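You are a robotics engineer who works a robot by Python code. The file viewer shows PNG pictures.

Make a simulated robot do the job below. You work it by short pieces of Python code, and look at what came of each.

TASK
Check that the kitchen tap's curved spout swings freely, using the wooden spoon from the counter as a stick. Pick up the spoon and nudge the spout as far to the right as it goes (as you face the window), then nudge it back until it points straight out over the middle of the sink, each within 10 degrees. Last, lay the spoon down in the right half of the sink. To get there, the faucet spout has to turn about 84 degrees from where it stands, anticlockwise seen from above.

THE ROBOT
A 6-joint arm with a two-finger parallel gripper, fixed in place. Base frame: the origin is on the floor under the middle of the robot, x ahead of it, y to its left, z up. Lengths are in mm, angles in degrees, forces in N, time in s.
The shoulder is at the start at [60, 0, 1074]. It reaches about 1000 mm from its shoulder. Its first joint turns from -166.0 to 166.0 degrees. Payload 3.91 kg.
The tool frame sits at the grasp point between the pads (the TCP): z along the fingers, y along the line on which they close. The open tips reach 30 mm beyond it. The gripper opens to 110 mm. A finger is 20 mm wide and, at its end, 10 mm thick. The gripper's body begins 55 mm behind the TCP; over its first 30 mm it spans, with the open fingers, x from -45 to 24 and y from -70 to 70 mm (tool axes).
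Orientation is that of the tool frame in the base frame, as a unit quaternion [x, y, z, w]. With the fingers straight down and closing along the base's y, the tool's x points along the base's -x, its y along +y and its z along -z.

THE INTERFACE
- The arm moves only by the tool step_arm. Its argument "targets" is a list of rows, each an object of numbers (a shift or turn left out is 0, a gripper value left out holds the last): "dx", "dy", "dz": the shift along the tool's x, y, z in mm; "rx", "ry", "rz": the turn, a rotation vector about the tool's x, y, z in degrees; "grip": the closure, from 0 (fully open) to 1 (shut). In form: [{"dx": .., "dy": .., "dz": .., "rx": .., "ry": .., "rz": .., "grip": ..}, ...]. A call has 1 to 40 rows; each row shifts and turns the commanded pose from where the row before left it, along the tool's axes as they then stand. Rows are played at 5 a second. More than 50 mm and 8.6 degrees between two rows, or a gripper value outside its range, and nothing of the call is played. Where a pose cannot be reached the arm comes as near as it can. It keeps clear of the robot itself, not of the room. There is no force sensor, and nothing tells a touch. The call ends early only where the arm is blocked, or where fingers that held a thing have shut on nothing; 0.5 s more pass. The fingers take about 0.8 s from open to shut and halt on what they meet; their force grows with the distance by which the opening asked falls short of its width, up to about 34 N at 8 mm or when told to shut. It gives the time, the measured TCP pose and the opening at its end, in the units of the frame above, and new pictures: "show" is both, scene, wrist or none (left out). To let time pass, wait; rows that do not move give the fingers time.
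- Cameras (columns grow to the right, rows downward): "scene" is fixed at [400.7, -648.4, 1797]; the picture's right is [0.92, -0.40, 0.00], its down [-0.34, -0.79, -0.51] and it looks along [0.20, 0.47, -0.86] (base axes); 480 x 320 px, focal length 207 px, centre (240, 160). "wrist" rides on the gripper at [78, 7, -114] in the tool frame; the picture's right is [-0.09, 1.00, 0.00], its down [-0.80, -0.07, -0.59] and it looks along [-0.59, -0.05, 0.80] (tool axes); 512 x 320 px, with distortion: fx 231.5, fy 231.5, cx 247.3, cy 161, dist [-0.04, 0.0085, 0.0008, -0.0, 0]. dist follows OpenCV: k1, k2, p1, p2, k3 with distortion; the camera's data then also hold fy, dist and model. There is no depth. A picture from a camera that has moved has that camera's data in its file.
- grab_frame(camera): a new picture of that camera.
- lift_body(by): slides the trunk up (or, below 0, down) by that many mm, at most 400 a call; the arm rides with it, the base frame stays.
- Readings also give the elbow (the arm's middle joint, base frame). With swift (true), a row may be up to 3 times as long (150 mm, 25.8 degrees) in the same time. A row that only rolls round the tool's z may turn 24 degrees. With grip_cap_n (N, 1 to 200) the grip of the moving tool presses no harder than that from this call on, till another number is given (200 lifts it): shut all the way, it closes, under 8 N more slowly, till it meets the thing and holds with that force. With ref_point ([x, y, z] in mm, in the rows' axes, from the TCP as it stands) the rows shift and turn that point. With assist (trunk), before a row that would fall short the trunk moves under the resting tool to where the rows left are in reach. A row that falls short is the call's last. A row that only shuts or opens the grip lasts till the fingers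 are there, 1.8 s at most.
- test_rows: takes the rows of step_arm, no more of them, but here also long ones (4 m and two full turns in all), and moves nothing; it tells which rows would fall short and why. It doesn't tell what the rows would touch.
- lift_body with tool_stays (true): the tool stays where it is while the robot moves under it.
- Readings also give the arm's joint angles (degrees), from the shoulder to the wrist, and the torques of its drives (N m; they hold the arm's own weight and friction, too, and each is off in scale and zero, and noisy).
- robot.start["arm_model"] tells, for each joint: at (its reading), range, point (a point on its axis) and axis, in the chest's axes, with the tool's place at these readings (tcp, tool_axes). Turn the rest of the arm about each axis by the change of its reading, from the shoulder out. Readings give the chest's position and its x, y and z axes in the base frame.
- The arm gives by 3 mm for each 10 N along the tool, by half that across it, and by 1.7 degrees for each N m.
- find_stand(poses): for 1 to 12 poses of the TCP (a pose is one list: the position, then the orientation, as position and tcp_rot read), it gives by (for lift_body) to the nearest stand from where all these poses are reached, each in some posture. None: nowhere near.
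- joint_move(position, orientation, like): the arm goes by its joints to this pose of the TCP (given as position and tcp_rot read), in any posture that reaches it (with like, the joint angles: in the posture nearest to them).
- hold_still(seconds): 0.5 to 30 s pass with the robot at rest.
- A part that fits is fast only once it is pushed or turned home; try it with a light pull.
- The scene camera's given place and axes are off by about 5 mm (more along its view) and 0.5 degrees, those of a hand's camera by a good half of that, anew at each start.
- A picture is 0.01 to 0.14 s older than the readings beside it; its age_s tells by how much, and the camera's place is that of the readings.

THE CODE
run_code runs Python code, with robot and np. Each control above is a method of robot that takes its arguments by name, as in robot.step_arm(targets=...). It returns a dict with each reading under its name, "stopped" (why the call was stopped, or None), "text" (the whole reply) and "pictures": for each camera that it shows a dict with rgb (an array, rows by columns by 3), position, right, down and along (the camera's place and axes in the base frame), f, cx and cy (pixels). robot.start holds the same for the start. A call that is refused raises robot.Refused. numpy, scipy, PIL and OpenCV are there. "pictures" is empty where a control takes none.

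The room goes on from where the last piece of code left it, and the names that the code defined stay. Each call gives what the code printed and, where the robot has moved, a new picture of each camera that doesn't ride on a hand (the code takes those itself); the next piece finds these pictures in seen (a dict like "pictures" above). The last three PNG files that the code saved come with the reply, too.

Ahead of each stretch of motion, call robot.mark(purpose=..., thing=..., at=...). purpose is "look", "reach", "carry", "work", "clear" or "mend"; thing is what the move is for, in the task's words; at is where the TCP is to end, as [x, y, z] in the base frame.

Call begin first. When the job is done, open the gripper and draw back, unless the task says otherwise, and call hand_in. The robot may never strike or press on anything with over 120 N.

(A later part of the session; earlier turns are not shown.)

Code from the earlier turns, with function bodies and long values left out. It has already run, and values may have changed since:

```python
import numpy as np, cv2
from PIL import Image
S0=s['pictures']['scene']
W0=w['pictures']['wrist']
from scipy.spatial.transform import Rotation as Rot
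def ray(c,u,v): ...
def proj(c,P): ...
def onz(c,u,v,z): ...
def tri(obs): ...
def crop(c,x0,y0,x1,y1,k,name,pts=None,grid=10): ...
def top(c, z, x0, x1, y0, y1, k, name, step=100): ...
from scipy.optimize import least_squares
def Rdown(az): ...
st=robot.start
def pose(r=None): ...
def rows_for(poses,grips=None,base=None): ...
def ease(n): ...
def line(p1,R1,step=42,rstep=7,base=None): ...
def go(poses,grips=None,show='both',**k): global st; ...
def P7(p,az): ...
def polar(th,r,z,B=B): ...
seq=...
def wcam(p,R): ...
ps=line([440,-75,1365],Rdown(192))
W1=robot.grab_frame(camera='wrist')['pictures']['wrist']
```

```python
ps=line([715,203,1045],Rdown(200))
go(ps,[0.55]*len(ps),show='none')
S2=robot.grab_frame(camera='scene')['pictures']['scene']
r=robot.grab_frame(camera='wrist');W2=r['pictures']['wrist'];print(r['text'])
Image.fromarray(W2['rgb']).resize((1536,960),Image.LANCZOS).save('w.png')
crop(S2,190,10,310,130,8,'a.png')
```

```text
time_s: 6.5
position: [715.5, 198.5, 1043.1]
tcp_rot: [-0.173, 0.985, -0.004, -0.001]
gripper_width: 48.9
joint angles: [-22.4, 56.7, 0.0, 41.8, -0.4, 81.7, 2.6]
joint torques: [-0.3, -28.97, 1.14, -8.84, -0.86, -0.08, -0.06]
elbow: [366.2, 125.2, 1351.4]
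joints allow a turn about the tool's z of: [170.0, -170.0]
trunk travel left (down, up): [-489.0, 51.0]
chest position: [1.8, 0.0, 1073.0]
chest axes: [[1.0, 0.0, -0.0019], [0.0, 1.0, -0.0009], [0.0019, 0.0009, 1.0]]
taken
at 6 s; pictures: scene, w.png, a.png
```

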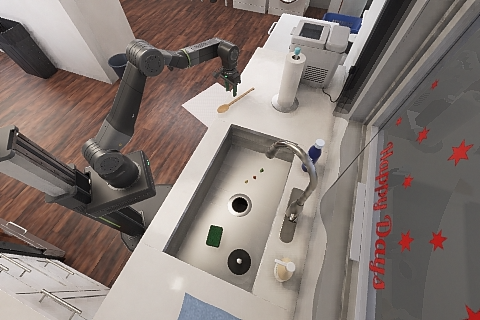

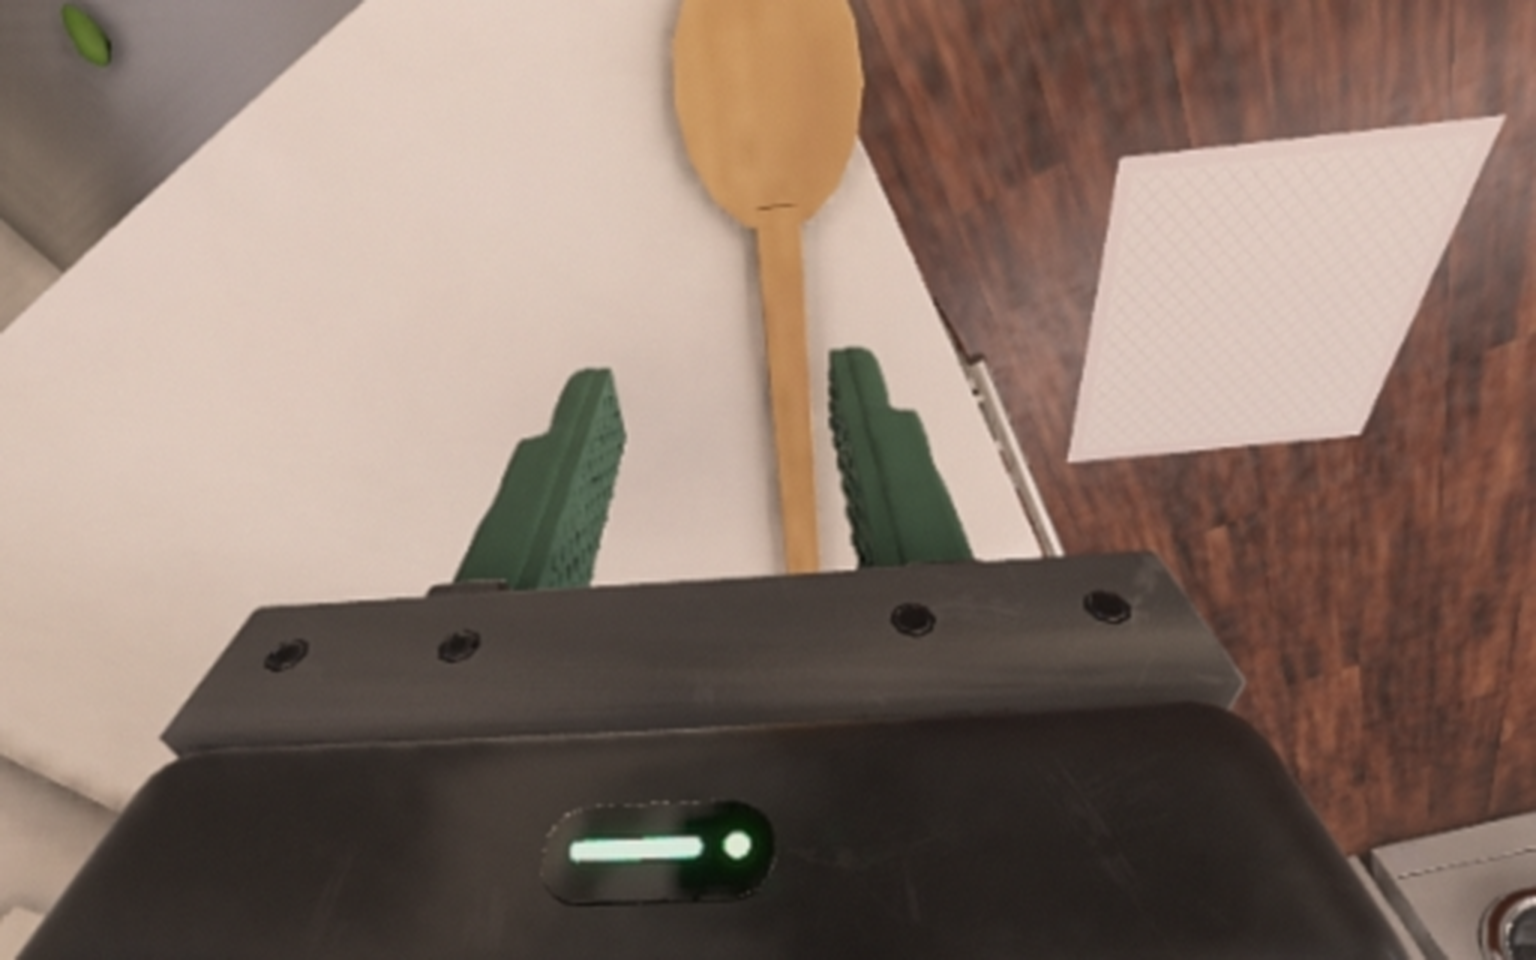

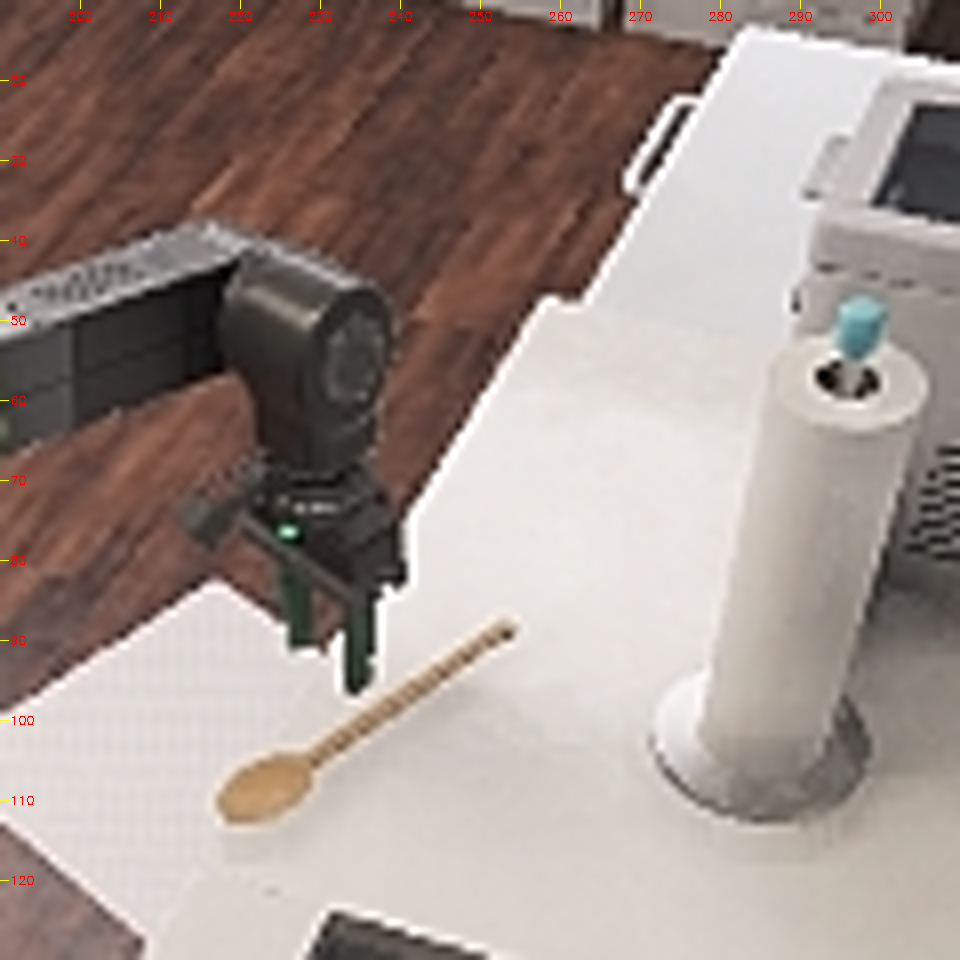

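```python
from scipy.ndimage import map_coordinates
def edge(c,a,b,n=6,h=3):
    a=np.array(a)/3;b=np.array(b)/3;t=(b-a)/np.linalg.norm(b-a);nn=np.array([-t[1],t[0]])
    g=c['rgb'].astype(float).mean(2);out=[];s=np.arange(-h,h+.01,0.1)
    for f in np.linspace(0,1,n):
        p=a+(b-a)*f
        prof=np.mean([map_coordinates(g,((p+t*j)[None]+s[:,None]*nn-0.5)[:,::-1].T,order=3,mode='nearest') for j in np.arange(-3,3.1,1)],0)
        d=np.abs(np.gradient(prof));i=np.argmax(d);w=np.clip(d-0.5*d[i],0,None)*(abs(s-s[i])<1.5)
        out.append(p+nn*(w@s/w.sum()))
    return np.array(out)
cams={'S':S0,'W0':W0,'W1':W1,'W2':W2}
L={'front':[('S',edge(S0,(615,397),(345,845))),('W0',edge(W0,(745,12),(800,68),2)),('W0',edge(W0,(900,167),(1120,395),4)),('W1',edge(W1,(765,15),(980,345))),('W2',edge(W2,(868,160),(925,285),4))],
'sfront':[('S',edge(S0,(685,390),(495,738))),('W0',edge(W0,(520,20),(940,385))),('W1',edge(W1,(570,18),(830,352))),('W2',edge(W2,(345,18),(90,252)))],
'sleft':[('S',edge(S0,(710,376),(820,411),4)),('W1',edge(W1,(610,570),(825,432)))],
'sright':[('S',edge(S0,(505,762),(600,806),4)),('W0',edge(W0,(400,15),(265,300)))]}
PT={'drain':{'S':(719,614),'W0':(684,316),'W1':(502,167)},
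'knob':{'S':(718,783),'W0':(448,254),'W1':(202,15)},
'green':{'S':(786,511),'W0':(803,445),'W1':(631,358),'W2':(87,35)},
'red':{'S':(764,532),'W0':(783,411),'W1':(610,314)},
'yel':{'S':(740,545),'W0':(775,375),'W1':(605,265)},
'sinkBR':{'S':(755,877),'W0':(254,323)},
'towel':{'S':(556,878),'W0':(234,47)},
'neck':{'S':(228.6*3,105.3*3),'W1':(996,449),'W2':(779,226)},
'bowl':{'S':(223.2*3,108.6*3),'W0':(1153,457),'W1':(996,412)},
'collar':{'S':(300.4*3,202.3*3),'W1':(138,474)},
'head':{'S':(810,154.3*3),'W1':(306,536)},
'm1':{'W0':(1228,211),'W1':(1130,239),'W2':(1120,157)},
'm2':{'S':(545,317),'W1':(1420,169),'W2':(1506,115)},
'm3':{'S':(651,247),'W0':(1503,323),'W1':(1356,406),'W2':(1360,433)},
'm4':{'W0':(1248,417),'W1':(1119,457),'W2':(1068,462)}}
def adj(c,t,w):
    A=np.stack([c['right'],c['down'],c['along']],1);A2=A@Rot.from_rotvec(w,degrees=True).as_matrix()
    d=dict(c);d['position']=c['position']+A@t;d['right'],d['down'],d['along']=A2.T;return d
p0=[tri([(cams[k],u/3,v/3) for k,(u,v) in o.items()])[0] for o in PT.values()]
def unpack(x):
    C={'S':adj(S0,x[0:3],x[3:6])}
    for i,k in enumerate(['W0','W1','W2']):C[k]=adj(cams[k],x[6:9]+x[12+6*i:15+6*i],x[9:12]+x[15+6*i:18+6*i])
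    return C
p2,R2=pose()
def res(x,v=False):
    C=unpack(x);r=[x[0:3]/[4,4,7],x[3:6]/0.4,x[6:9]/2.5,x[9:12]/0.25]
    for i in range(3):r+=[x[12+6*i:15+6*i]/1.0,x[15+6*i:18+6*i]/0.12]
    zc,an=x[30:32];l=np.array([np.cos(np.radians(an)),np.sin(np.radians(an)),0]);a=np.array([l[1],-l[0],0])
    for j,(k,o) in enumerate(L.items()):
        n=a if j<2 else l
        for ck,pts in o:
            e=[]
            for u,vv in pts:
                p=onz(C[ck],u,vv,zc);e.append((p@n-x[32+j])/((p-C[ck]['position'])@C[ck]['along'])*C[ck]['f'])
            r.append(np.array(e)/0.5)
            if v:print(k,ck,np.array(e))
    for j,(k,o) in enumerate(PT.items()):
        p=x[36+3*j:39+3*j];e=np.concatenate([proj(C[ck],p)[0]-np.array(uv)/3 for ck,uv in o.items()]);r.append(e/0.5)
        if k[0]=='m':r.append([(p[2]-4)/4])
        if v:print(k,p,e)
    # finger tips in the wrist picture
    cw=adj(W2,x[6:9],x[9:12])
    e=np.r_[proj(cw,p2+R2.apply([0,-24.5,30]))[0]-np.array([618,404])/3,proj(cw,p2+R2.apply([0,24.5,30]))[0]-np.array([830,385])/3]
    e2=np.r_[proj(C['S'],p2+R2.apply([0,-30,30]))[0]-[234.8,95.8],proj(C['S'],p2+R2.apply([0,30,30]))[0]-[227.6,90.3]]
    if v:print('tips',e,e2)
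    r.append(e2/0.8)
    return np.concatenate(r)
x0=np.r_[np.zeros(30),913,45,320,420,505,-193,np.concatenate(p0)]
sol=least_squares(res,x0,loss='soft_l1');X=sol.x;res(X,True)
sd=np.sqrt(np.diag(np.linalg.inv(sol.jac.T@sol.jac)))
print(np.round(X[:12],2).tolist(),X[30:36],sd[30:36])
```

```text
front S [ 1.6  1.1  0.7  0.2 -0.2 -0.7]
front W0 [0.2 0.1]
front W0 [-0.4 -0.6 -0.6 -1. ]
front W1 [0.5 0.4 0.3 0.3 0.3 0.3]
front W2 [-0.2 -0.1 -0.1  0. ]
sfront S [ 1.5  1.1  0.7  0.3 -0.1 -0.4]
sfront W0 [ 0.4  0.2  0.  -0.1 -0.2 -0.4]
sfront W1 [-0.8 -0.7 -0.8 -0.7 -0.6 -0.5]
sfront W2 [-55.2 -27.6   0.1  27.9  55.8  83.8]
sleft S [-0.1 -0.2 -0.4 -0.5]
sleft W1 [0.2 0.1 0.1 0.1 0.  0. ]
sright S [-0.4 -0.6 -0.8 -1. ]
sright W0 [0.  0.1 0.1 0.3 0.4 0.2]
drain [ 524.  -312.8  812.8] [-0.1  0.5  0.8  0.1 -0.2  0. ]
knob [ 424.5 -535.2  840.2] [ 0.4  0.1  1.3  0.1 -0.2 -0.3]
green [ 751.8 -173.   707.2] [ 3.7  3.5  3.4 -5.   7.9 -0.9 -0.3  0.4]
red [ 655.2 -212.6  814.2] [ 0.2  0.3  0.5  0.6 -0.1 -0.4]
yel [ 606.  -218.3  812.2] [-0.   0.7  0.8  0.3 -0.2 -0.1]
sinkBR [ 416.  -644.1 1003.1] [-0.5  0.4  0.2  0.3]
towel [ 227.2 -558.6 1005.4] [-0.1  0.1  0.   0. ]
neck [697.7 188.9 936.7] [ 2.3  0.7  4.4  0.1 -0.1 -0.1]
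bowl [635.7 140.7 979.7] [ 0.   1.   0.5  0.2 -0.2 -0. ]
collar [ 667.4 -480.6 1124.2] [-0.1  0.2  0.   0.1]
head [ 631.2 -319.  1207.5] [-0.2  0.3  0.   0.1]
m1 [712.6 774.9   4.6] [-0.  -1.4  0.6  0.6 -0.5  0. ]
m2 [ 500.6 1314.4    2.7] [-0.2  0.3 -0.3  1.   0.3 -0.1]
m3 [1033.6 1530.9    4. ] [ 0.1 -0.1 -0.5 -0.6 -0.1 -0.   0.4  0.5]
m4 [1251.1  994.     4.6] [-0.2 -1.   0.8 -0.2 -0.4  1.1]
tips [28.6 -7.5 29.  -7. ] [1.8 0.2 1.2 0.2]
[-19.66, -22.77, 37.62, 0.15, 0.27, 0.87, -15.02, 1.42, 2.59, -0.2, -0.09, 0.17] [ 999.9   44.8  330.5  424.4  461.8 -154.1] [11.4  0.3  7.8  7.3 11.   6.5]
at 6 s; pictures: none, as the robot has not moved
```

```python
L['sleft'].append(L['sfront'].pop())
sol=least_squares(res,x0,loss='soft_l1');X=sol.x;res(X,True)
sd=np.sqrt(np.diag(np.linalg.inv(sol.jac.T@sol.jac)))
print(np.round(X[:12],2).tolist(),X[30:36],sd[30:36]);print(np.round(X[12:30],2).tolist())
```

```text
front S [0. 0. 0. 0. 0. 0.]
front W0 [-0.2 -0.3]
front W0 [-0.6 -0.7 -0.5 -0.7]
front W1 [0.5 0.3 0.2 0.1 0.1 0.1]
front W2 [0.  0.1 0.1 0.1]
sfront S [-0.2 -0.3 -0.3 -0.3 -0.4 -0.4]
sfront W0 [0.5 0.5 0.3 0.3 0.2 0.2]
sfront W1 [-0.1 -0.  -0.2 -0.2 -0.2 -0.1]
sleft S [-0.2 -0.1 -0.2 -0.1]
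sleft W1 [ 0.2  0.1  0.1  0.  -0.  -0.1]
sleft W2 [-0.   0.   0.1  0.  -0.1 -0. ]
sright S [-0.6 -0.6 -0.7 -0.7]
sright W0 [0.2 0.2 0.2 0.2 0.3 0. ]
drain [ 544.4 -310.8  720.6] [-0.3  0.2  0.1 -0.1 -0.1  0.3]
knob [ 433.8 -562.6  749.2] [-0.3  0.3  0.2  0.1 -0.1  0.1]
green [ 749.  -172.6  717. ] [-0.1  0.4  0.1 -0.3  0.1  0.3 -0.1  0.1]
red [ 690.3 -197.7  723.6] [ 0.1  0.   0.1  0.2  0.  -0.3]
yel [ 635.1 -204.3  722.3] [-0.1  0.3  0.2 -0.  -0.1  0.1]
sinkBR [ 427.5 -686.4  926.9] [-0.7  0.6  0.3  0.5]
towel [ 212.6 -592.7  923.3] [-0.5  0.2  0.1  0.2]
neck [701.9 207.8 917.3] [-0.  -0.1  0.2 -0.2 -0.1  0.1]
bowl [661.5 191.9 919.9] [-0.1  0.1  0.3 -0.2 -0.3  0.2]
collar [ 706.9 -500.3 1068.2] [-0.1  0.1  0.   0.1]
head [ 666.3 -318.8 1160.8] [ 0.2 -0.3 -0.  -0.2]
m1 [702.9 788.9   4.3] [ 0.1 -0.2  0.1  0.1 -0.2  0. ]
m2 [ 488.2 1325.1    3.9] [-0.4 -0.3  0.1  0.1 -0.2 -0.1]
m3 [1021.4 1542.2    3.5] [-0.3  0.2 -0.1  0.1 -0.3 -0.   0.3  0.2]
m4 [1239.9 1006.7    4.1] [ 0.1 -0.1  0.1 -0.1 -0.1  0.1]
tips [ 6.1 -2.3  3.6 -1.4] [-0.4 -0.4 -0.6 -0.3]
[4.32, -1.38, 3.31, 0.49, -0.12, 0.21, 2.11, -1.07, -3.42, -0.06, -0.26, -0.02] [ 913.    44.9  311.7  418.7  524.  -178.9] [3.6 0.2 3.2 3.1 3.1 3.5]
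[-0.06, 0.0, 0.12, 0.02, 0.02, -0.0, 0.08, -0.19, -0.18, 0.02, -0.02, 0.03, 0.24, 0.03, -0.28, -0.06, -0.04, -0.03]
at 6 s; pictures: none, as the robot has not moved
```

```python
def cS(c):return adj(c,X[0:3],X[3:6])
def cW(c):return adj(c,X[6:9],X[9:12])
C=unpack(X)
eL=edge(W2,(759,250),(786,555),6);eR=edge(W2,(802,245),(818,553),6)
def edgec(c,a,b,n=6,h=3):
    d=dict(c);d['rgb']=np.repeat((c['rgb'][...,0].astype(float)-c['rgb'][...,2])[...,None],3,2);return edge(d,a,b,n,h)
eL=edgec(W2,(759,250),(786,555),6);eR=edgec(W2,(802,246),(818,552),6)
for cam in (W2,C['W2']):
    for a,b in zip(eL,eR):
        A_=onz(cam,*a,921);B_=onz(cam,*b,921);print((A_+B_)/2,round(np.linalg.norm(A_-B_),1))
    print()
print('ends',onz(C['S'],217.3,111.5,922),onz(C['W1'],998/3,375/3,922),onz(C['S'],254,88.3,918))
# finger tip corners in the tool frame
p_0,R_0=pose(robot.start)
for cam in (W0,cW(W0)):
  for (u,v),y in (((483,380),-55),((507,443),-55),((965,341),55),((958,404),55)):
    o,d=ray(cam,u/3,v/3);o=R_0.inv().apply(o-p_0);d=R_0.inv().apply(d);print(o+d*(y-o[1])/d[1])
crop(W2,180,55,310,200,7,'a.png')
```

```text
[709.8 209.2 921. ] 15.1
[730.3 217.  921. ] 15.0
[753.2 225.5 921. ] 14.9
[778.6 235.3 921. ] 15.1
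[807.3 246.3 921. ] 15.0
[840.1 258.7 921. ] 15.0

[707.9 209.9 921. ] 15.3
[728.6 217.7 921. ] 15.2
[751.7 226.3 921. ] 15.0
[777.5 236.2 921. ] 15.2
[806.6 247.2 921. ] 15.2
[839.8 259.7 921. ] 15.2

ends [622.5 183.  922. ] [622.1 180.5 922. ] [901.5 279.  918. ]
[ 11.8 -55.   18.1]
[ -5.2 -55.   19.2]
[-0.8 55.  43.3]
[-18.9  55.   43.6]
[ 12.8 -55.   19.3]
[ -4.6 -55.   20.3]
[ 4.3 55.  36.1]
[-13.3  55.   36.6]
at 6 s; pictures: a.png
```

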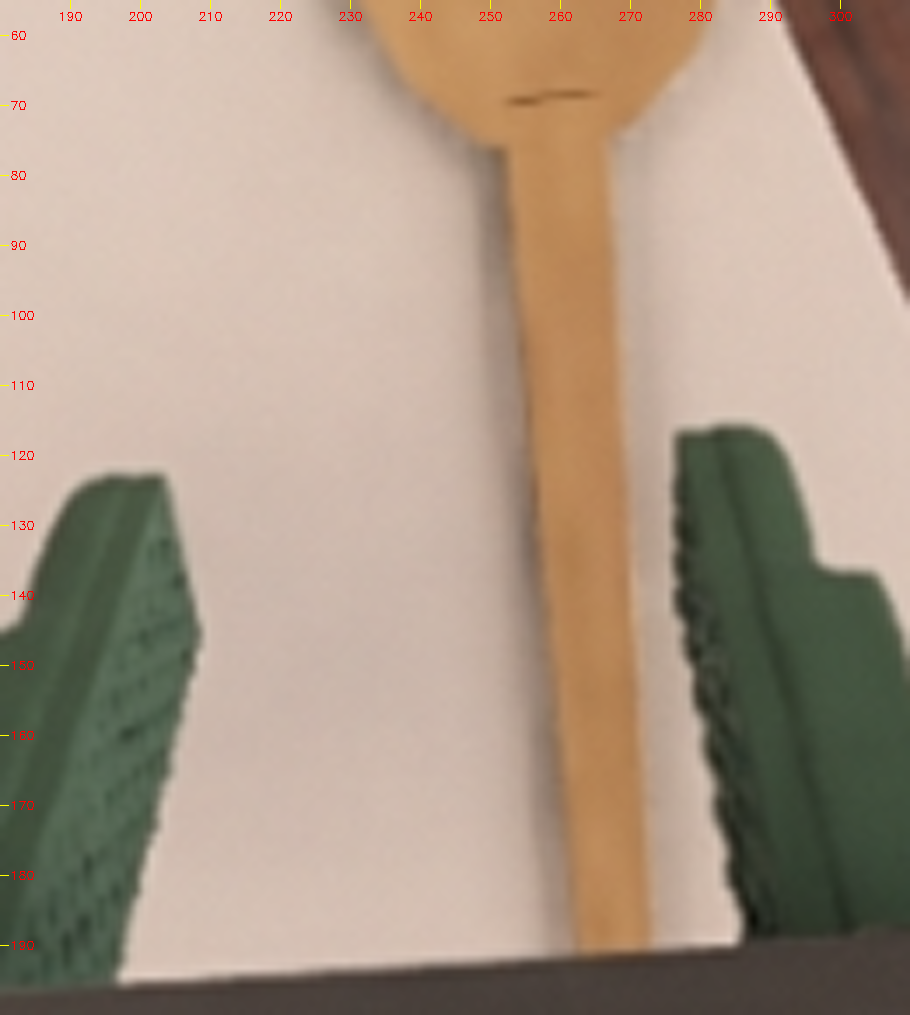

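```python
tips=[(W0,p_0,R_0,(483,380),1,-55),(W0,p_0,R_0,(507,443),-1,-55),(W0,p_0,R_0,(965,341),1,55),(W0,p_0,R_0,(958,404),-1,55),
(W0,p_0,R_0,(203.4*3,122.8*3),1,-24.5),(W0,p_0,R_0,(208.7*3,145.5*3),-1,-24.5),(W0,p_0,R_0,(276.4*3,116.6*3),1,24.5)]
def res2(x,v=False):
    r=res(x[:-1],v);e=[]
    for c,p,R,uv,sx,y in tips:
        e+=list(proj(adj(c,x[6:9],x[9:12]),p+R.apply([sx*x[-1],y,30]))[0]-np.array(uv)/3)
    if v:print('tipcorners',np.array(e))
    return np.r_[r,np.array(e)/0.6]
sol=least_squares(res2,np.r_[X,8.7],loss='soft_l1');X=sol.x;res2(X,True)
sd=np.sqrt(np.diag(np.linalg.inv(sol.jac.T@sol.jac)))
print(np.round(X[:12],2).tolist(),X[30:36],sd[30:36],X[-1])
C=unpack(X)
for a,b in zip(eL,eR):
    A_=onz(C['W2'],*a,X[30]+7);B_=onz(C['W2'],*b,X[30]+7);print((A_+B_)/2,round(np.linalg.norm(A_-B_),1))
print('ends',onz(C['S'],217.3,111.5,922),onz(C['W1'],998/3,375/3,922),onz(C['S'],254,88.3,918))
```

```text
front S [0. 0. 0. 0. 0. 0.]
front W0 [-0.2 -0.3]
front W0 [-0.6 -0.6 -0.5 -0.7]
front W1 [0.4 0.3 0.2 0.1 0.1 0.1]
front W2 [0.  0.1 0.1 0.1]
sfront S [-0.2 -0.2 -0.3 -0.3 -0.4 -0.4]
sfront W0 [0.5 0.4 0.3 0.3 0.3 0.2]
sfront W1 [-0.1 -0.1 -0.2 -0.2 -0.2 -0.1]
sleft S [-0.1 -0.1 -0.1 -0.2]
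sleft W1 [ 0.2  0.1  0.1  0.  -0.  -0.1]
sleft W2 [-0.   0.   0.1  0.  -0.1  0. ]
sright S [-0.6 -0.7 -0.8 -0.8]
sright W0 [0.2 0.2 0.2 0.2 0.3 0.1]
drain [ 544.3 -307.1  716.7] [-0.3  0.2  0.1 -0.1 -0.   0.3]
knob [ 433.6 -558.8  745. ] [-0.3  0.3  0.2  0.1 -0.   0.1]
green [ 748.6 -169.   713.1] [-0.2  0.4  0.1 -0.3  0.1  0.2 -0.1  0.1]
red [ 690.2 -194.   719.7] [ 0.1  0.   0.1  0.3  0.  -0.3]
yel [ 635.  -200.6  718.4] [-0.1  0.3  0.2  0.  -0.1  0.1]
sinkBR [ 427.5 -682.8  922.3] [-0.7  0.6  0.3  0.5]
towel [ 212.7 -589.1  919. ] [-0.4  0.2  0.1  0.2]
neck [701.5 210.9 914.1] [-0.1 -0.   0.2 -0.3 -0.1  0.1]
bowl [661.4 195.1 916.5] [-0.1  0.2  0.3 -0.2 -0.3  0.2]
collar [ 707.  -496.9 1063.8] [-0.1  0.1  0.   0.1]
head [ 666.4 -315.5 1156.6] [ 0.2 -0.3 -0.  -0.1]
m1 [702.  791.3   4.2] [ 0.1 -0.1  0.1  0.1 -0.2  0. ]
m2 [ 487.9 1326.6    3.8] [-0.4 -0.3  0.   0.1 -0.1 -0.1]
m3 [1020.  1543.2    3.5] [-0.3  0.2 -0.1  0.1 -0.2 -0.   0.3  0.2]
m4 [1237.6 1008.2    4.1] [ 0.1 -0.   0.1 -0.2 -0.1  0.1]
tips [ 1.  -0.1 -0.2  0.7] [-0.2 -0.5 -0.4 -0.4]
tipcorners [ 0.1 -0.  -0.6  0.  -0.  -0.5 -0.   1.3  0.8  0.1  0.3 -1.  -0.5  0.3]
[3.74, -1.52, 8.4, 0.53, -0.17, 0.24, 5.1, -2.99, 0.08, -0.03, -0.22, 0.03] [ 909.4   44.8  309.3  416.2  526.2 -176.1] [2.  0.1 1.7 1.6 1.6 2.4] 8.789201963031806
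[707.8 213.1 916.4] 15.3
[728.7 221.  916.4] 15.2
[751.8 229.6 916.4] 15.1
[777.7 239.5 916.4] 15.3
[806.8 250.6 916.4] 15.3
[840.1 263.1 916.4] 15.2
ends [621.7 183.1 922. ] [620.4 182.1 922. ] [899.5 278.6 918. ]
at 6 s; pictures: none, as the robot has not moved
```

```python
robot.mark(purpose='reach',thing='wooden spoon',at=[734,223,942])
p,R=pose();g=np.array([734,222.7,945.]);Rg=Rdown(200.7)
w=(R.inv()*Rg).as_rotvec()
ps=[(np.r_[p[:2]+(g-p)[:2]*a,p[2]+(g-p)[2]*b],R*Rot.from_rotvec(w*a)) for a,b in [(.25,.1),(.6,.3),(.88,.55),(1,.76),(1,.91),(1,1)]]
go(ps,show='none')
W3=robot.grab_frame(camera='wrist')['pictures']['wrist']
Image.fromarray(W3['rgb']).resize((1536,960),Image.LANCZOS).save('w.png')
```

```text
time_s: 8.1
position: [733.6, 224.6, 945.8]
tcp_rot: [-0.182, 0.983, 0.002, 0.002]
gripper_width: 48.9
joint angles: [-23.6, 65.5, 0.0, 40.0, 0.3, 74.2, 2.6]
joint torques: [-0.52, -30.0, 1.16, -8.84, -0.85, -0.1, 0.0]
elbow: [399.1, 150.1, 1298.6]
joints allow a turn about the tool's z of: [170.0, -170.0]
trunk travel left (down, up): [-489.0, 51.0]
chest position: [1.9, 0.2, 1073.0]
chest axes: [[1.0, 0.0, -0.002], [0.0, 1.0, -0.001], [0.002, 0.001, 1.0]]
at 8 s; pictures: scene, w.png
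```

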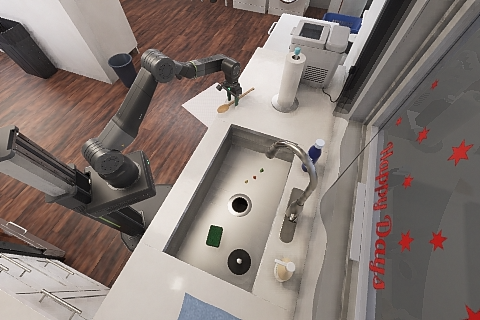

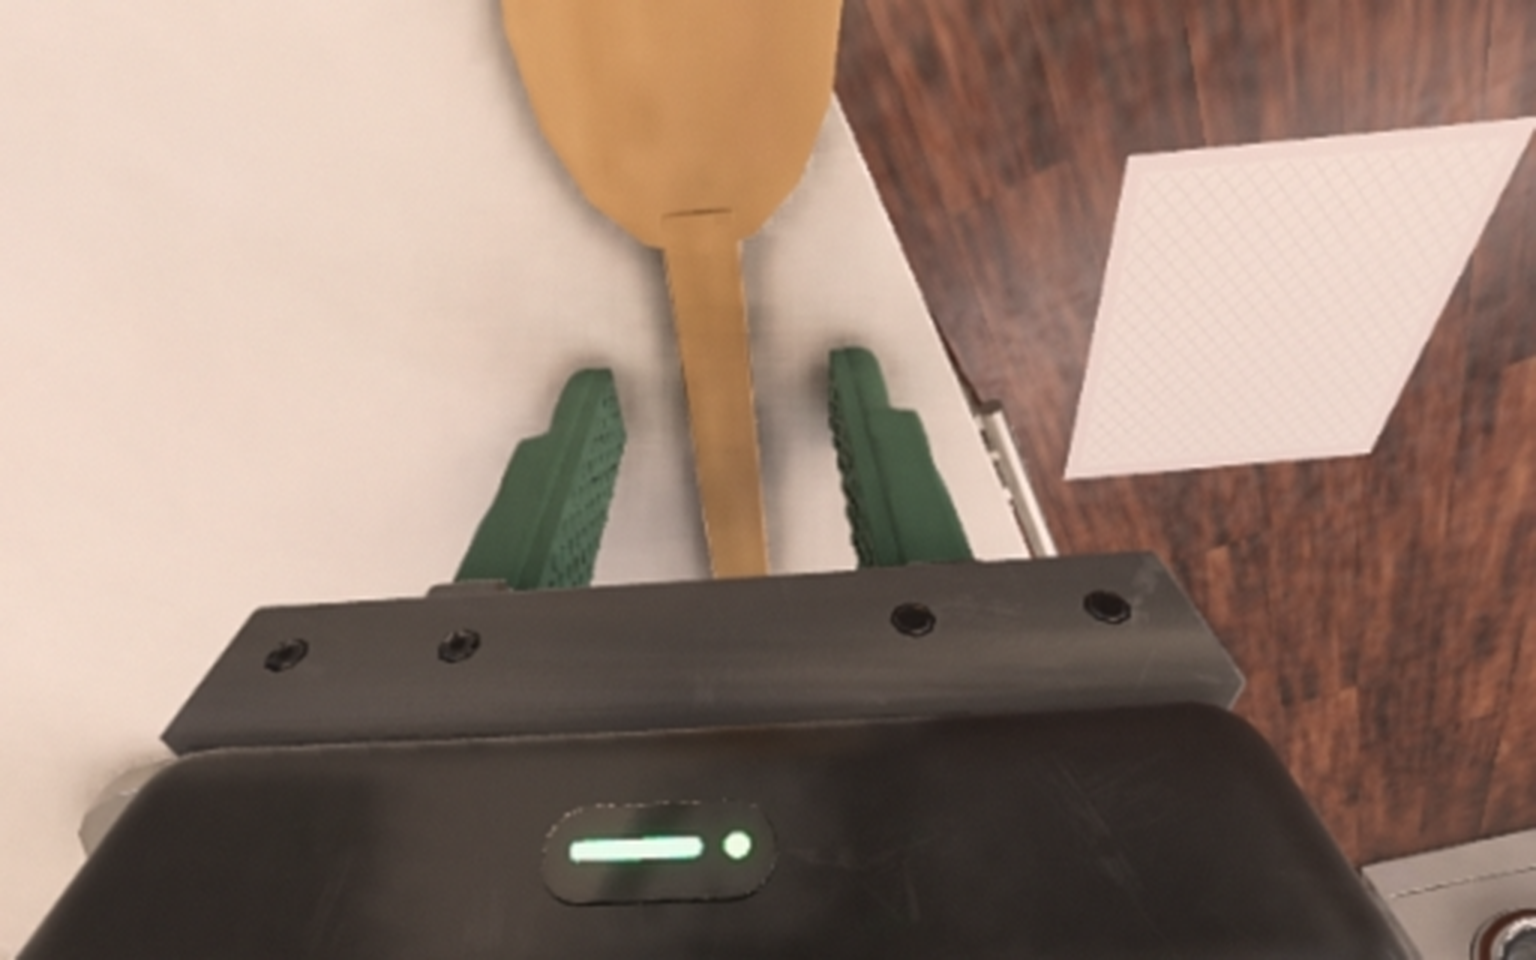

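```python
e3L=edgec(W3,(668,265),(712,560),6);e3R=edgec(W3,(742,260),(768,558),6)
c3=cW(W3);c2=cW(W2)
for z in (912,916,920,924):
    print(z,[round(np.mean([np.linalg.norm(onz(c,*a,z)-onz(c,*b,z)) for a,b in zip(l,r)]),2) for c,l,r in((c2,eL,eR),(c3,e3L,e3R))])
for a,b in [((757,209),(663,216)),((795,206),(731,211)),((757,228),(665,249)),((801,223),(740,240))]:
    print(tri([(c2,a[0]/3,a[1]/3),(c3,b[0]/3,b[1]/3)]))
ef3=edge(W3,(842,112),(925,292),4);ef2=L['front'][-1][1]
an=np.radians(X[31]);lv=np.array([np.cos(an),np.sin(an),0]);av=np.array([lv[1],-lv[0],0])
for z in (900,905,910,915,920):print(z,np.mean([onz(c3,*e,z)@av for e in ef3]),np.mean([onz(c2,*e,z)@av for e in ef2]), 'bowl-edge',[ (onz(c,*n,z+8)@av-np.mean([onz(c,*e,z)@av for e in ef])).round(1) for c,n,ef in((c3,(697/3,213.5/3),ef3),(c2,(776/3,207.5/3),ef2))])
p3,R3=pose()
for a,b in zip(e3L,e3R):print(R3.inv().apply((onz(c3,*a,919)+onz(c3,*b,919))/2-p3))
# bowl outline overlap vs height
def mask(c):
    r=c['rgb'].astype(float);m=((r[...,1]-r[...,2])/(r.sum(2)+1)>0.09).astype(np.uint8);n,lab=cv2.connectedComponents(m);return lab==lab[30,245]
def outline(c,z):
    m=mask(c);P=[]
    for v in range(2,76):
        u=np.where(m[v])[0]
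        P.append([onz(c,u.min(),v+.5,z),onz(c,u.max()+1,v+.5,z)])
    return R3.inv().apply((np.array(P)-p3).reshape(-1,3)).reshape(-1,2,3)
for z in (914,918,922,926):
    o=[]
    for c in (c2,c3):
        P=outline(c,z);xs=np.array([62,68,74,80]);o.append(np.interp(xs,P[::-1,1,0],P[::-1,1,1])-np.interp(xs,P[::-1,0,0],P[::-1,0,1]))
    print(z,o)
```

```text
912 [np.float64(15.47), np.float64(16.02)]
916 [np.float64(15.22), np.float64(15.58)]
920 [np.float64(14.96), np.float64(15.14)]
924 [np.float64(14.71), np.float64(14.7)]
(array([697. , 202. , 917.7]), [0.4, 0.4])
(array([695.3, 215.3, 906.7]), [0.4, 0.4])
(array([702.6, 203.6, 919.3]), [0.6, 0.6])
(array([698.2, 218. , 914.9]), [0.5, 0.5])
900 308.80560537799306 308.77069820509223 bowl-edge [np.float64(35.4), np.float64(34.6)]
905 309.0396665889047 308.9801679364012 bowl-edge [np.float64(34.2), np.float64(34.0)]
910 309.2737277998163 309.1896376677101 bowl-edge [np.float64(33.0), np.float64(33.3)]
915 309.50778901072795 309.39910739901893 bowl-edge [np.float64(31.9), np.float64(32.6)]
920 309.74185022163954 309.60857713032783 bowl-edge [np.float64(30.7), np.float64(31.9)]
[32.4 -1.2 26.6]
[19.5 -1.1 26.7]
[ 5.2 -1.1 26.8]
[-10.8  -1.1  26.8]
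[-28.9  -1.2  26.9]
[-49.4  -1.2  27. ]
914 [array([53.2, 56.9, 58.8, 57.3]), array([55.4, 57.2, 59. , 58.6])]
918 [array([52.2, 55.7, 57.5, 56.1]), array([54.3, 55.7, 57.4, 57. ])]
922 [array([50.9, 54.2, 55.5, 55.4]), array([51.4, 53.5, 55.8, 55.4])]
926 [array([49.1, 52.8, 54.4, 54.9]), array([49.6, 51.7, 54.1, 53.7])]
at 8 s; pictures: none, as the robot has not moved
```

```python
st=robot.step_arm(targets=[dict(dy=-1.0,dz=3.5,grip=0.7),dict(grip=1.0),dict()],show='wrist');print(st['text'])
W4=st['pictures']['wrist'];pg,Rgm=pose()
Image.fromarray(W4['rgb']).resize((1536,960),Image.LANCZOS).save('w.png')
```

```text
time_s: 9.1
position: [733.5, 222.0, 944.3]
tcp_rot: [-0.181, 0.983, 0.0, 0.002]
gripper_width: 14.2
joint angles: [-23.5, 65.8, 0.0, 39.8, 0.0, 74.3, 2.6]
joint torques: [-1.77, -25.56, 1.04, -7.25, -0.23, -0.02, 0.01]
elbow: [402.0, 149.3, 1299.9]
joints allow a turn about the tool's z of: [170.0, -170.0]
trunk travel left (down, up): [-489.0, 51.0]
chest position: [1.3, -0.3, 1073.0]
chest axes: [[1.0, -0.0001, -0.0013], [0.0001, 1.0, -0.0006], [0.0013, 0.0006, 1.0]]
at 9 s; pictures: scene, w.png
```

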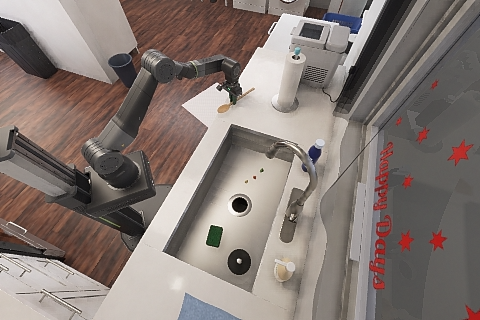

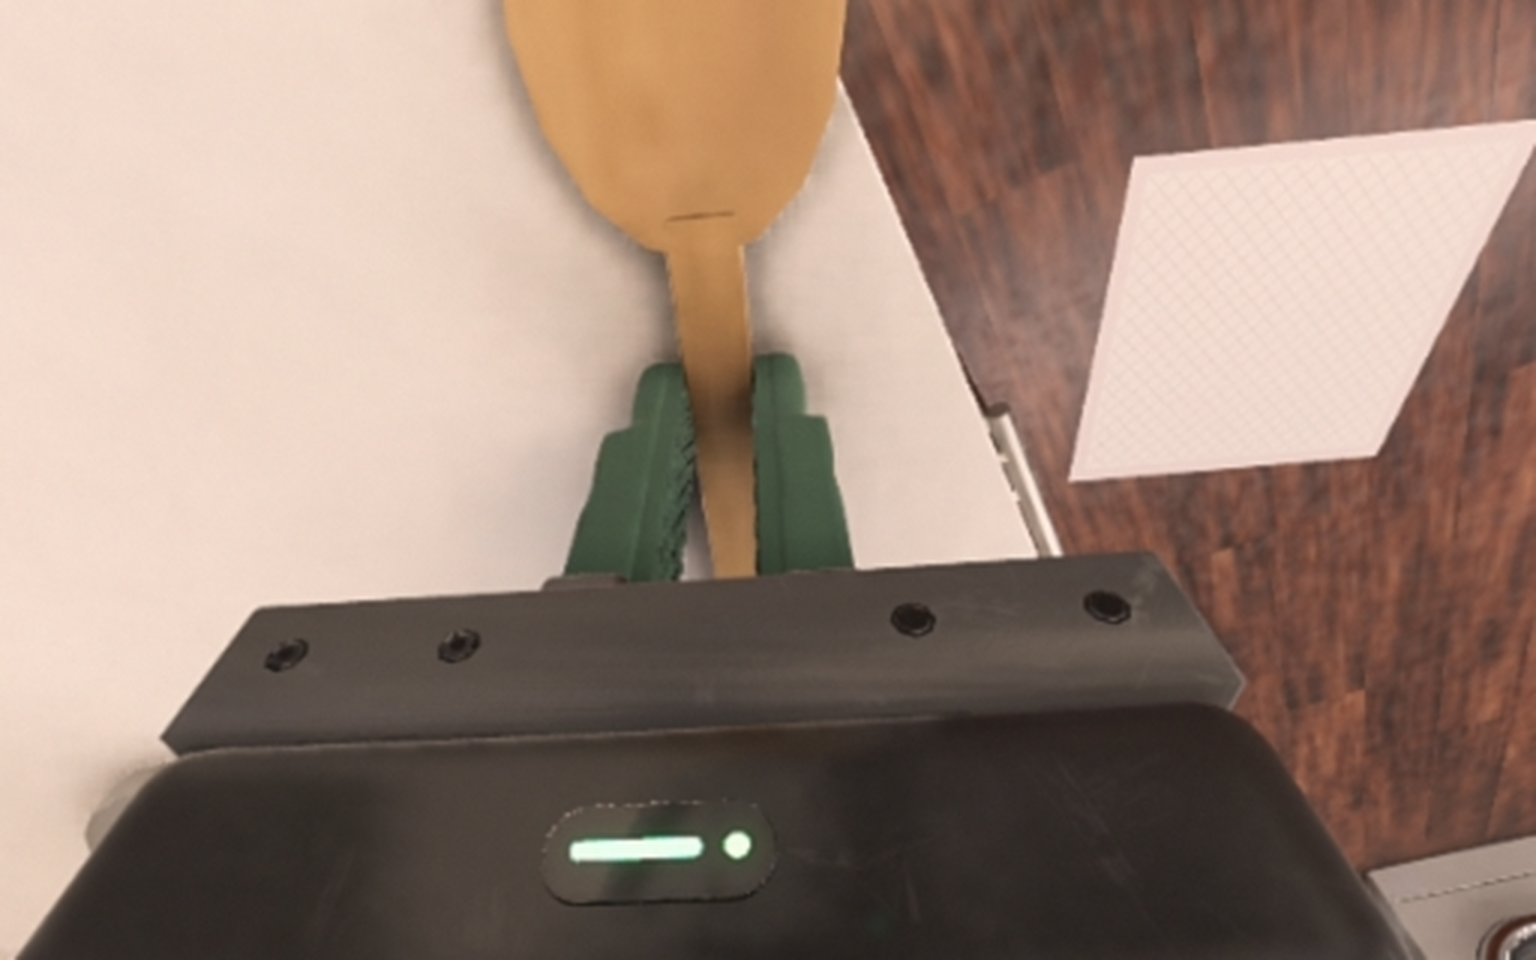

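```python
def res3(x):return np.r_[res2(x),(x[30]-914.2)/0.5]
X=least_squares(res3,X,loss='soft_l1').x;C=unpack(X);print(np.round(X[:12],2).tolist(),X[30:36])
clS=np.array([(487,843),(560,745),(625,655),(647,560),(632,470),(592,380),(540,305),(480,240),(410,180),(335,142),(260,138),(200,160),(160,210)])/12+[260,132]
clW=np.array([(277,472),(180,553),(90,630),(10,700),(10,1007),(100,977),(200,928),(300,865),(388,798),(500,696)])/6+[0,80]
def spout(q,th=None,n=400):
    bx,by,t0,z1,Rr,ph,Lh=q;t=np.radians(t0 if th is None else th);ph=np.radians(ph)
    a=np.linspace(0,ph,n);s=np.linspace(0,Lh,n//3)
    r=np.r_[np.zeros(n//2),Rr-Rr*np.cos(a),Rr-Rr*np.cos(ph)+s*np.sin(ph)]
    z=np.r_[np.linspace(1040,z1,n//2),z1+Rr*np.sin(a),z1+Rr*np.sin(ph)+s*np.cos(ph)]
    return np.stack([bx+r*np.cos(t),by+r*np.sin(t),z],1)
def cd(c,P,pts):
    U=proj(c,P);o=[]
    for p in pts:
        i=np.argmin(np.linalg.norm(U-p,axis=1));t=U[min(i+2,len(U)-1)]-U[max(i-2,0)];t/=np.linalg.norm(t);d=p-U[i];o.append(t[0]*d[1]-t[1]*d[0])
    return np.array(o)
def rs(q):
    P=spout(q);return np.r_[cd(C['S'],P,clS),cd(C['W1'],P,clW),proj(C['S'],P[-1])[0]-[270,154.3],proj(C['W1'],P[-1])[0]-[102,178.5]]
so=least_squares(rs,[707,-499,103,1210,85,170,70],diff_step=1e-4);Q=so.x;print(Q,so.fun,spout(Q)[-1])
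Bx=Q[:2].copy()
crop(C['S'],260,132,325,212,12,'a.png',spout(Q,n=30))
d=np.linalg.norm
print('head dia',d(onz(C['W1'],93.5,172,1160)-onz(C['W1'],110.5,184,1160)),d(onz(C['W1'],58,208,1232)-onz(C['W1'],71.5,218,1232)))
print('base in kitchen axes',np.r_[Bx,0]@av,np.r_[Bx,0]@lv,'sink mid l',(X[34]+X[35])/2)
```

```text
[2.44, -3.52, 9.86, 0.57, -0.12, 0.22, 4.95, -3.38, -0.28, -0.18, -0.17, 0.01] [ 913.9   44.9  309.8  416.1  525.9 -173.5]
[ 707.2 -494.2  103.  1216.7   84.   165.7   80.7] [ 0.1  0.2  0.2 -0.5 -0.2 -0.1 -0.2 -0.3 -0.1 -0.2 -0.8  0.2  0.2 -0.2
  0.1  0.1 -0.1  0.5  0.5  0.1 -0.3 -0.1  0.2  0.1 -0.2  0.  -0. ] [ 665.5 -313.7 1159.2]
head dia 35.81632873370496 26.629884307641994
base in kitchen axes 849.1154108484631 152.9160632448735 sink mid l 176.2250632930281
at 9 s; pictures: a.png
```

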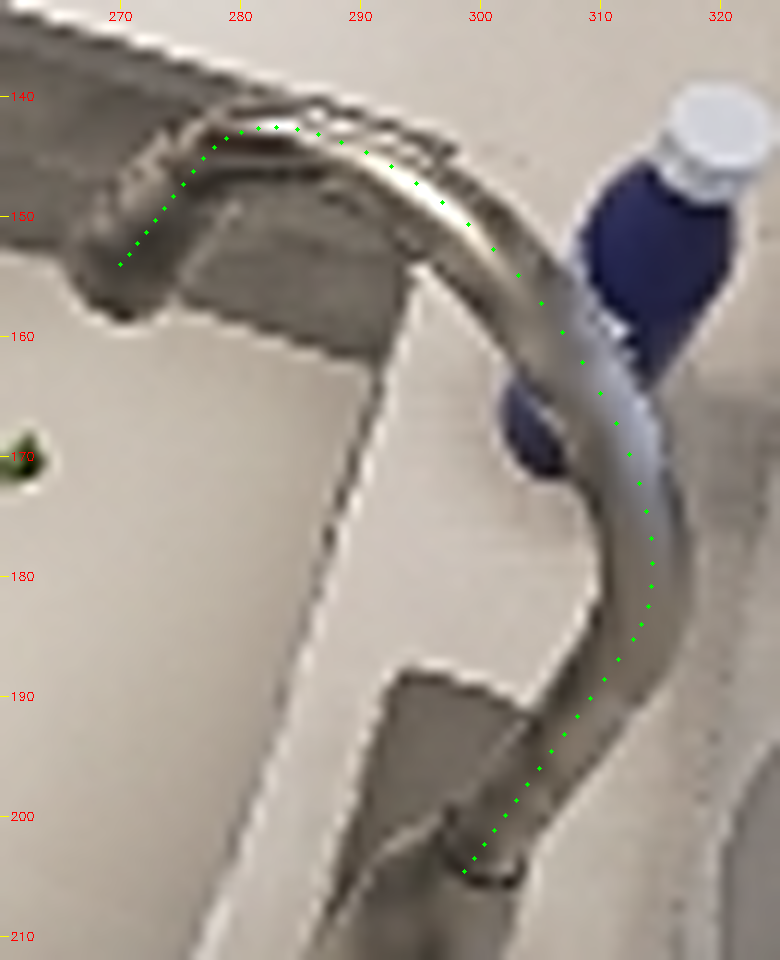

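```python
RH=177.5;ZT=1216.;LEV=115.
def e_(a):return np.array([np.cos(np.radians(a)),np.sin(np.radians(a)),0])
def pushpose(th,side,gap=0,back=0,dz=0):
    ph=145+(th-145)*0.75
    return polar(th,RH,ZT+dz,Bx)+(LEV+back)*e_(ph)-side*(24+gap)*e_(ph+90),Rdown(ph)
def bez(P,n,prof=None):
    P=np.array(P,float);t=np.linspace(0,1,400)[:,None]
    c=(1-t)**3*P[0]+3*t*(1-t)**2*P[1]+3*t*t*(1-t)*P[2]+t**3*P[3]
    s=np.r_[0,np.cumsum(np.linalg.norm(np.diff(c,axis=0),axis=1))];f=ease(n) if prof is None else prof
    return np.stack([np.interp(f*s[-1],s,c[:,i]) for i in range(3)],1),f
def sm(x):x=np.clip(x,0,1);return x*x*(3-2*x)
def trap(x,a=0.2):
    t=np.linspace(0,1,200);v=np.minimum(1,np.minimum(t,1-t)/a);c=np.cumsum(v);c=(c-c[0])/(c[-1]-c[0]);return np.interp(x,t,c)
pe,Re=pushpose(103,1,gap=25)
v=np.r_[.2,.45,.7,.9,np.ones(13),.85,.6,.3];prof=np.cumsum(v)/v.sum()
pts,f=bez([pg,pg+[0,0,190],[655,60,ZT],pe],len(v),prof)
azs=200.8+(113.5-200.8)*trap((f-0.05)/0.95)
carry=[(p,Rdown(a)) for p,a in zip(pts,azs)]
tw=onz(C['S'],853/3,310/3,914);print('towel',tw)
SP=spout(Q)
for (p,R),row in zip(carry,rows_for(carry)):
    sp=p+R.apply(np.c_[np.linspace(-178,120,30),np.zeros(30),np.full(30,26)])
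    print(p,'towel',int(np.min(np.linalg.norm(sp[:,:2]-tw[:2],axis=1))),'spout',int(np.min(np.linalg.norm(sp[:,None]-SP[None],axis=2))),round(np.linalg.norm([row['dx'],row['dy'],row['dz']])),row['rz'])
print(robot.test_rows(targets=rows_for(carry+[pushpose(t,1) for t in (103,130,160,192)]+[pushpose(190,1,10,90),pushpose(190,-1,25,90),pushpose(190,-1,25),pushpose(160,-1),pushpose(130,-1)]))['text'])
```

```text
towel [1010.4   95.7  914. ]
[733.5 221.9 951. ] towel 219 spout 547 7 0.066
[733.2 221.3 966. ] towel 218 spout 540 15 0.0
[732.  218.7 989.3] towel 216 spout 530 23 0.305
[ 729.2  212.4 1018.6] towel 206 spout 517 30 1.865
[ 724.7  201.2 1049.8] towel 188 spout 506 33 4.06
[ 718.8  185.5 1078.8] towel 163 spout 497 33 6.104
[ 712.   165.7 1104.8] towel 142 spout 484 33 6.757
[ 704.7  142.3 1127.5] towel 132 spout 461 33 6.757
[ 697.5  116.  1147. ] towel 139 spout 428 33 6.757
[ 690.6   87.6 1163.3] towel 164 spout 389 33 6.757
[ 684.3   57.6 1176.7] towel 200 spout 343 33 6.757
[ 678.8   26.5 1187.7] towel 243 spout 295 33 6.757
[ 674.2   -5.5 1196.4] towel 290 spout 245 33 6.757
[ 670.5  -38.1 1203.2] towel 336 spout 197 33 6.757
[ 667.7  -71.1 1208.4] towel 373 spout 152 33 6.757
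[ 666.  -104.3 1212.1] towel 398 spout 110 33 6.474
[ 665.3 -137.7 1214.5] towel 413 spout 80 33 4.621
[ 665.4 -166.1 1215.6] towel 422 spout 62 28 2.285
[ 666.  -186.2 1216. ] towel 428 spout 52 20 0.701
[ 666.4 -196.2 1216. ] towel 432 spout 49 10 0.07
every row is in reach
at 9 s; pictures: scene
```

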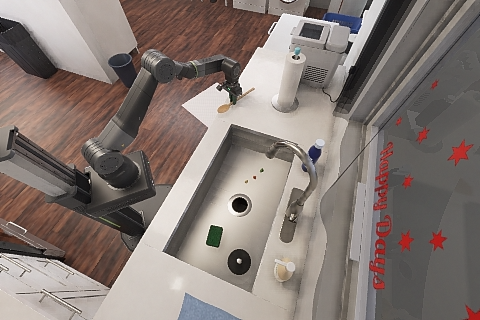

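```python
robot.mark(purpose='carry',thing='wooden spoon',at=[float(x) for x in pe])
go(carry,show='none')
def look():
    s=cS(robot.grab_frame(camera='scene')['pictures']['scene']);w=cW(robot.grab_frame(camera='wrist')['pictures']['wrist']);return s,w
def spoonpts():
    p,R=pose();return p+R.apply(np.c_[np.linspace(-177,120,16),np.zeros(16),np.full(16,25)])
S5,W5=look()
crop(S5,190,70,340,220,7,'a.png',np.r_[spout(Q,n=15),spoonpts()])
Image.fromarray(W5['rgb']).resize((1536,960),Image.LANCZOS).save('w.png')
```

```text
time_s: 13.6
position: [666.8, -196.7, 1213.4]
tcp_rot: [0.546, 0.838, 0.001, -0.003]
gripper_width: 14.2
joint angles: [12.2, 45.1, 0.0, 35.9, 0.3, 99.2, 54.1]
joint torques: [-0.57, -26.11, 1.1, -9.61, -0.95, -0.07, -0.05]
elbow: [323.8, -55.4, 1412.4]
joints allow a turn about the tool's z of: [110.0, -220.0]
trunk travel left (down, up): [-489.0, 51.0]
chest position: [2.8, -0.8, 1073.8]
chest axes: [[1.0, 0.0, -0.0018], [0.0, 1.0, 0.0006], [0.0018, -0.0006, 1.0]]
at 14 s; pictures: scene, a.png, w.png
```

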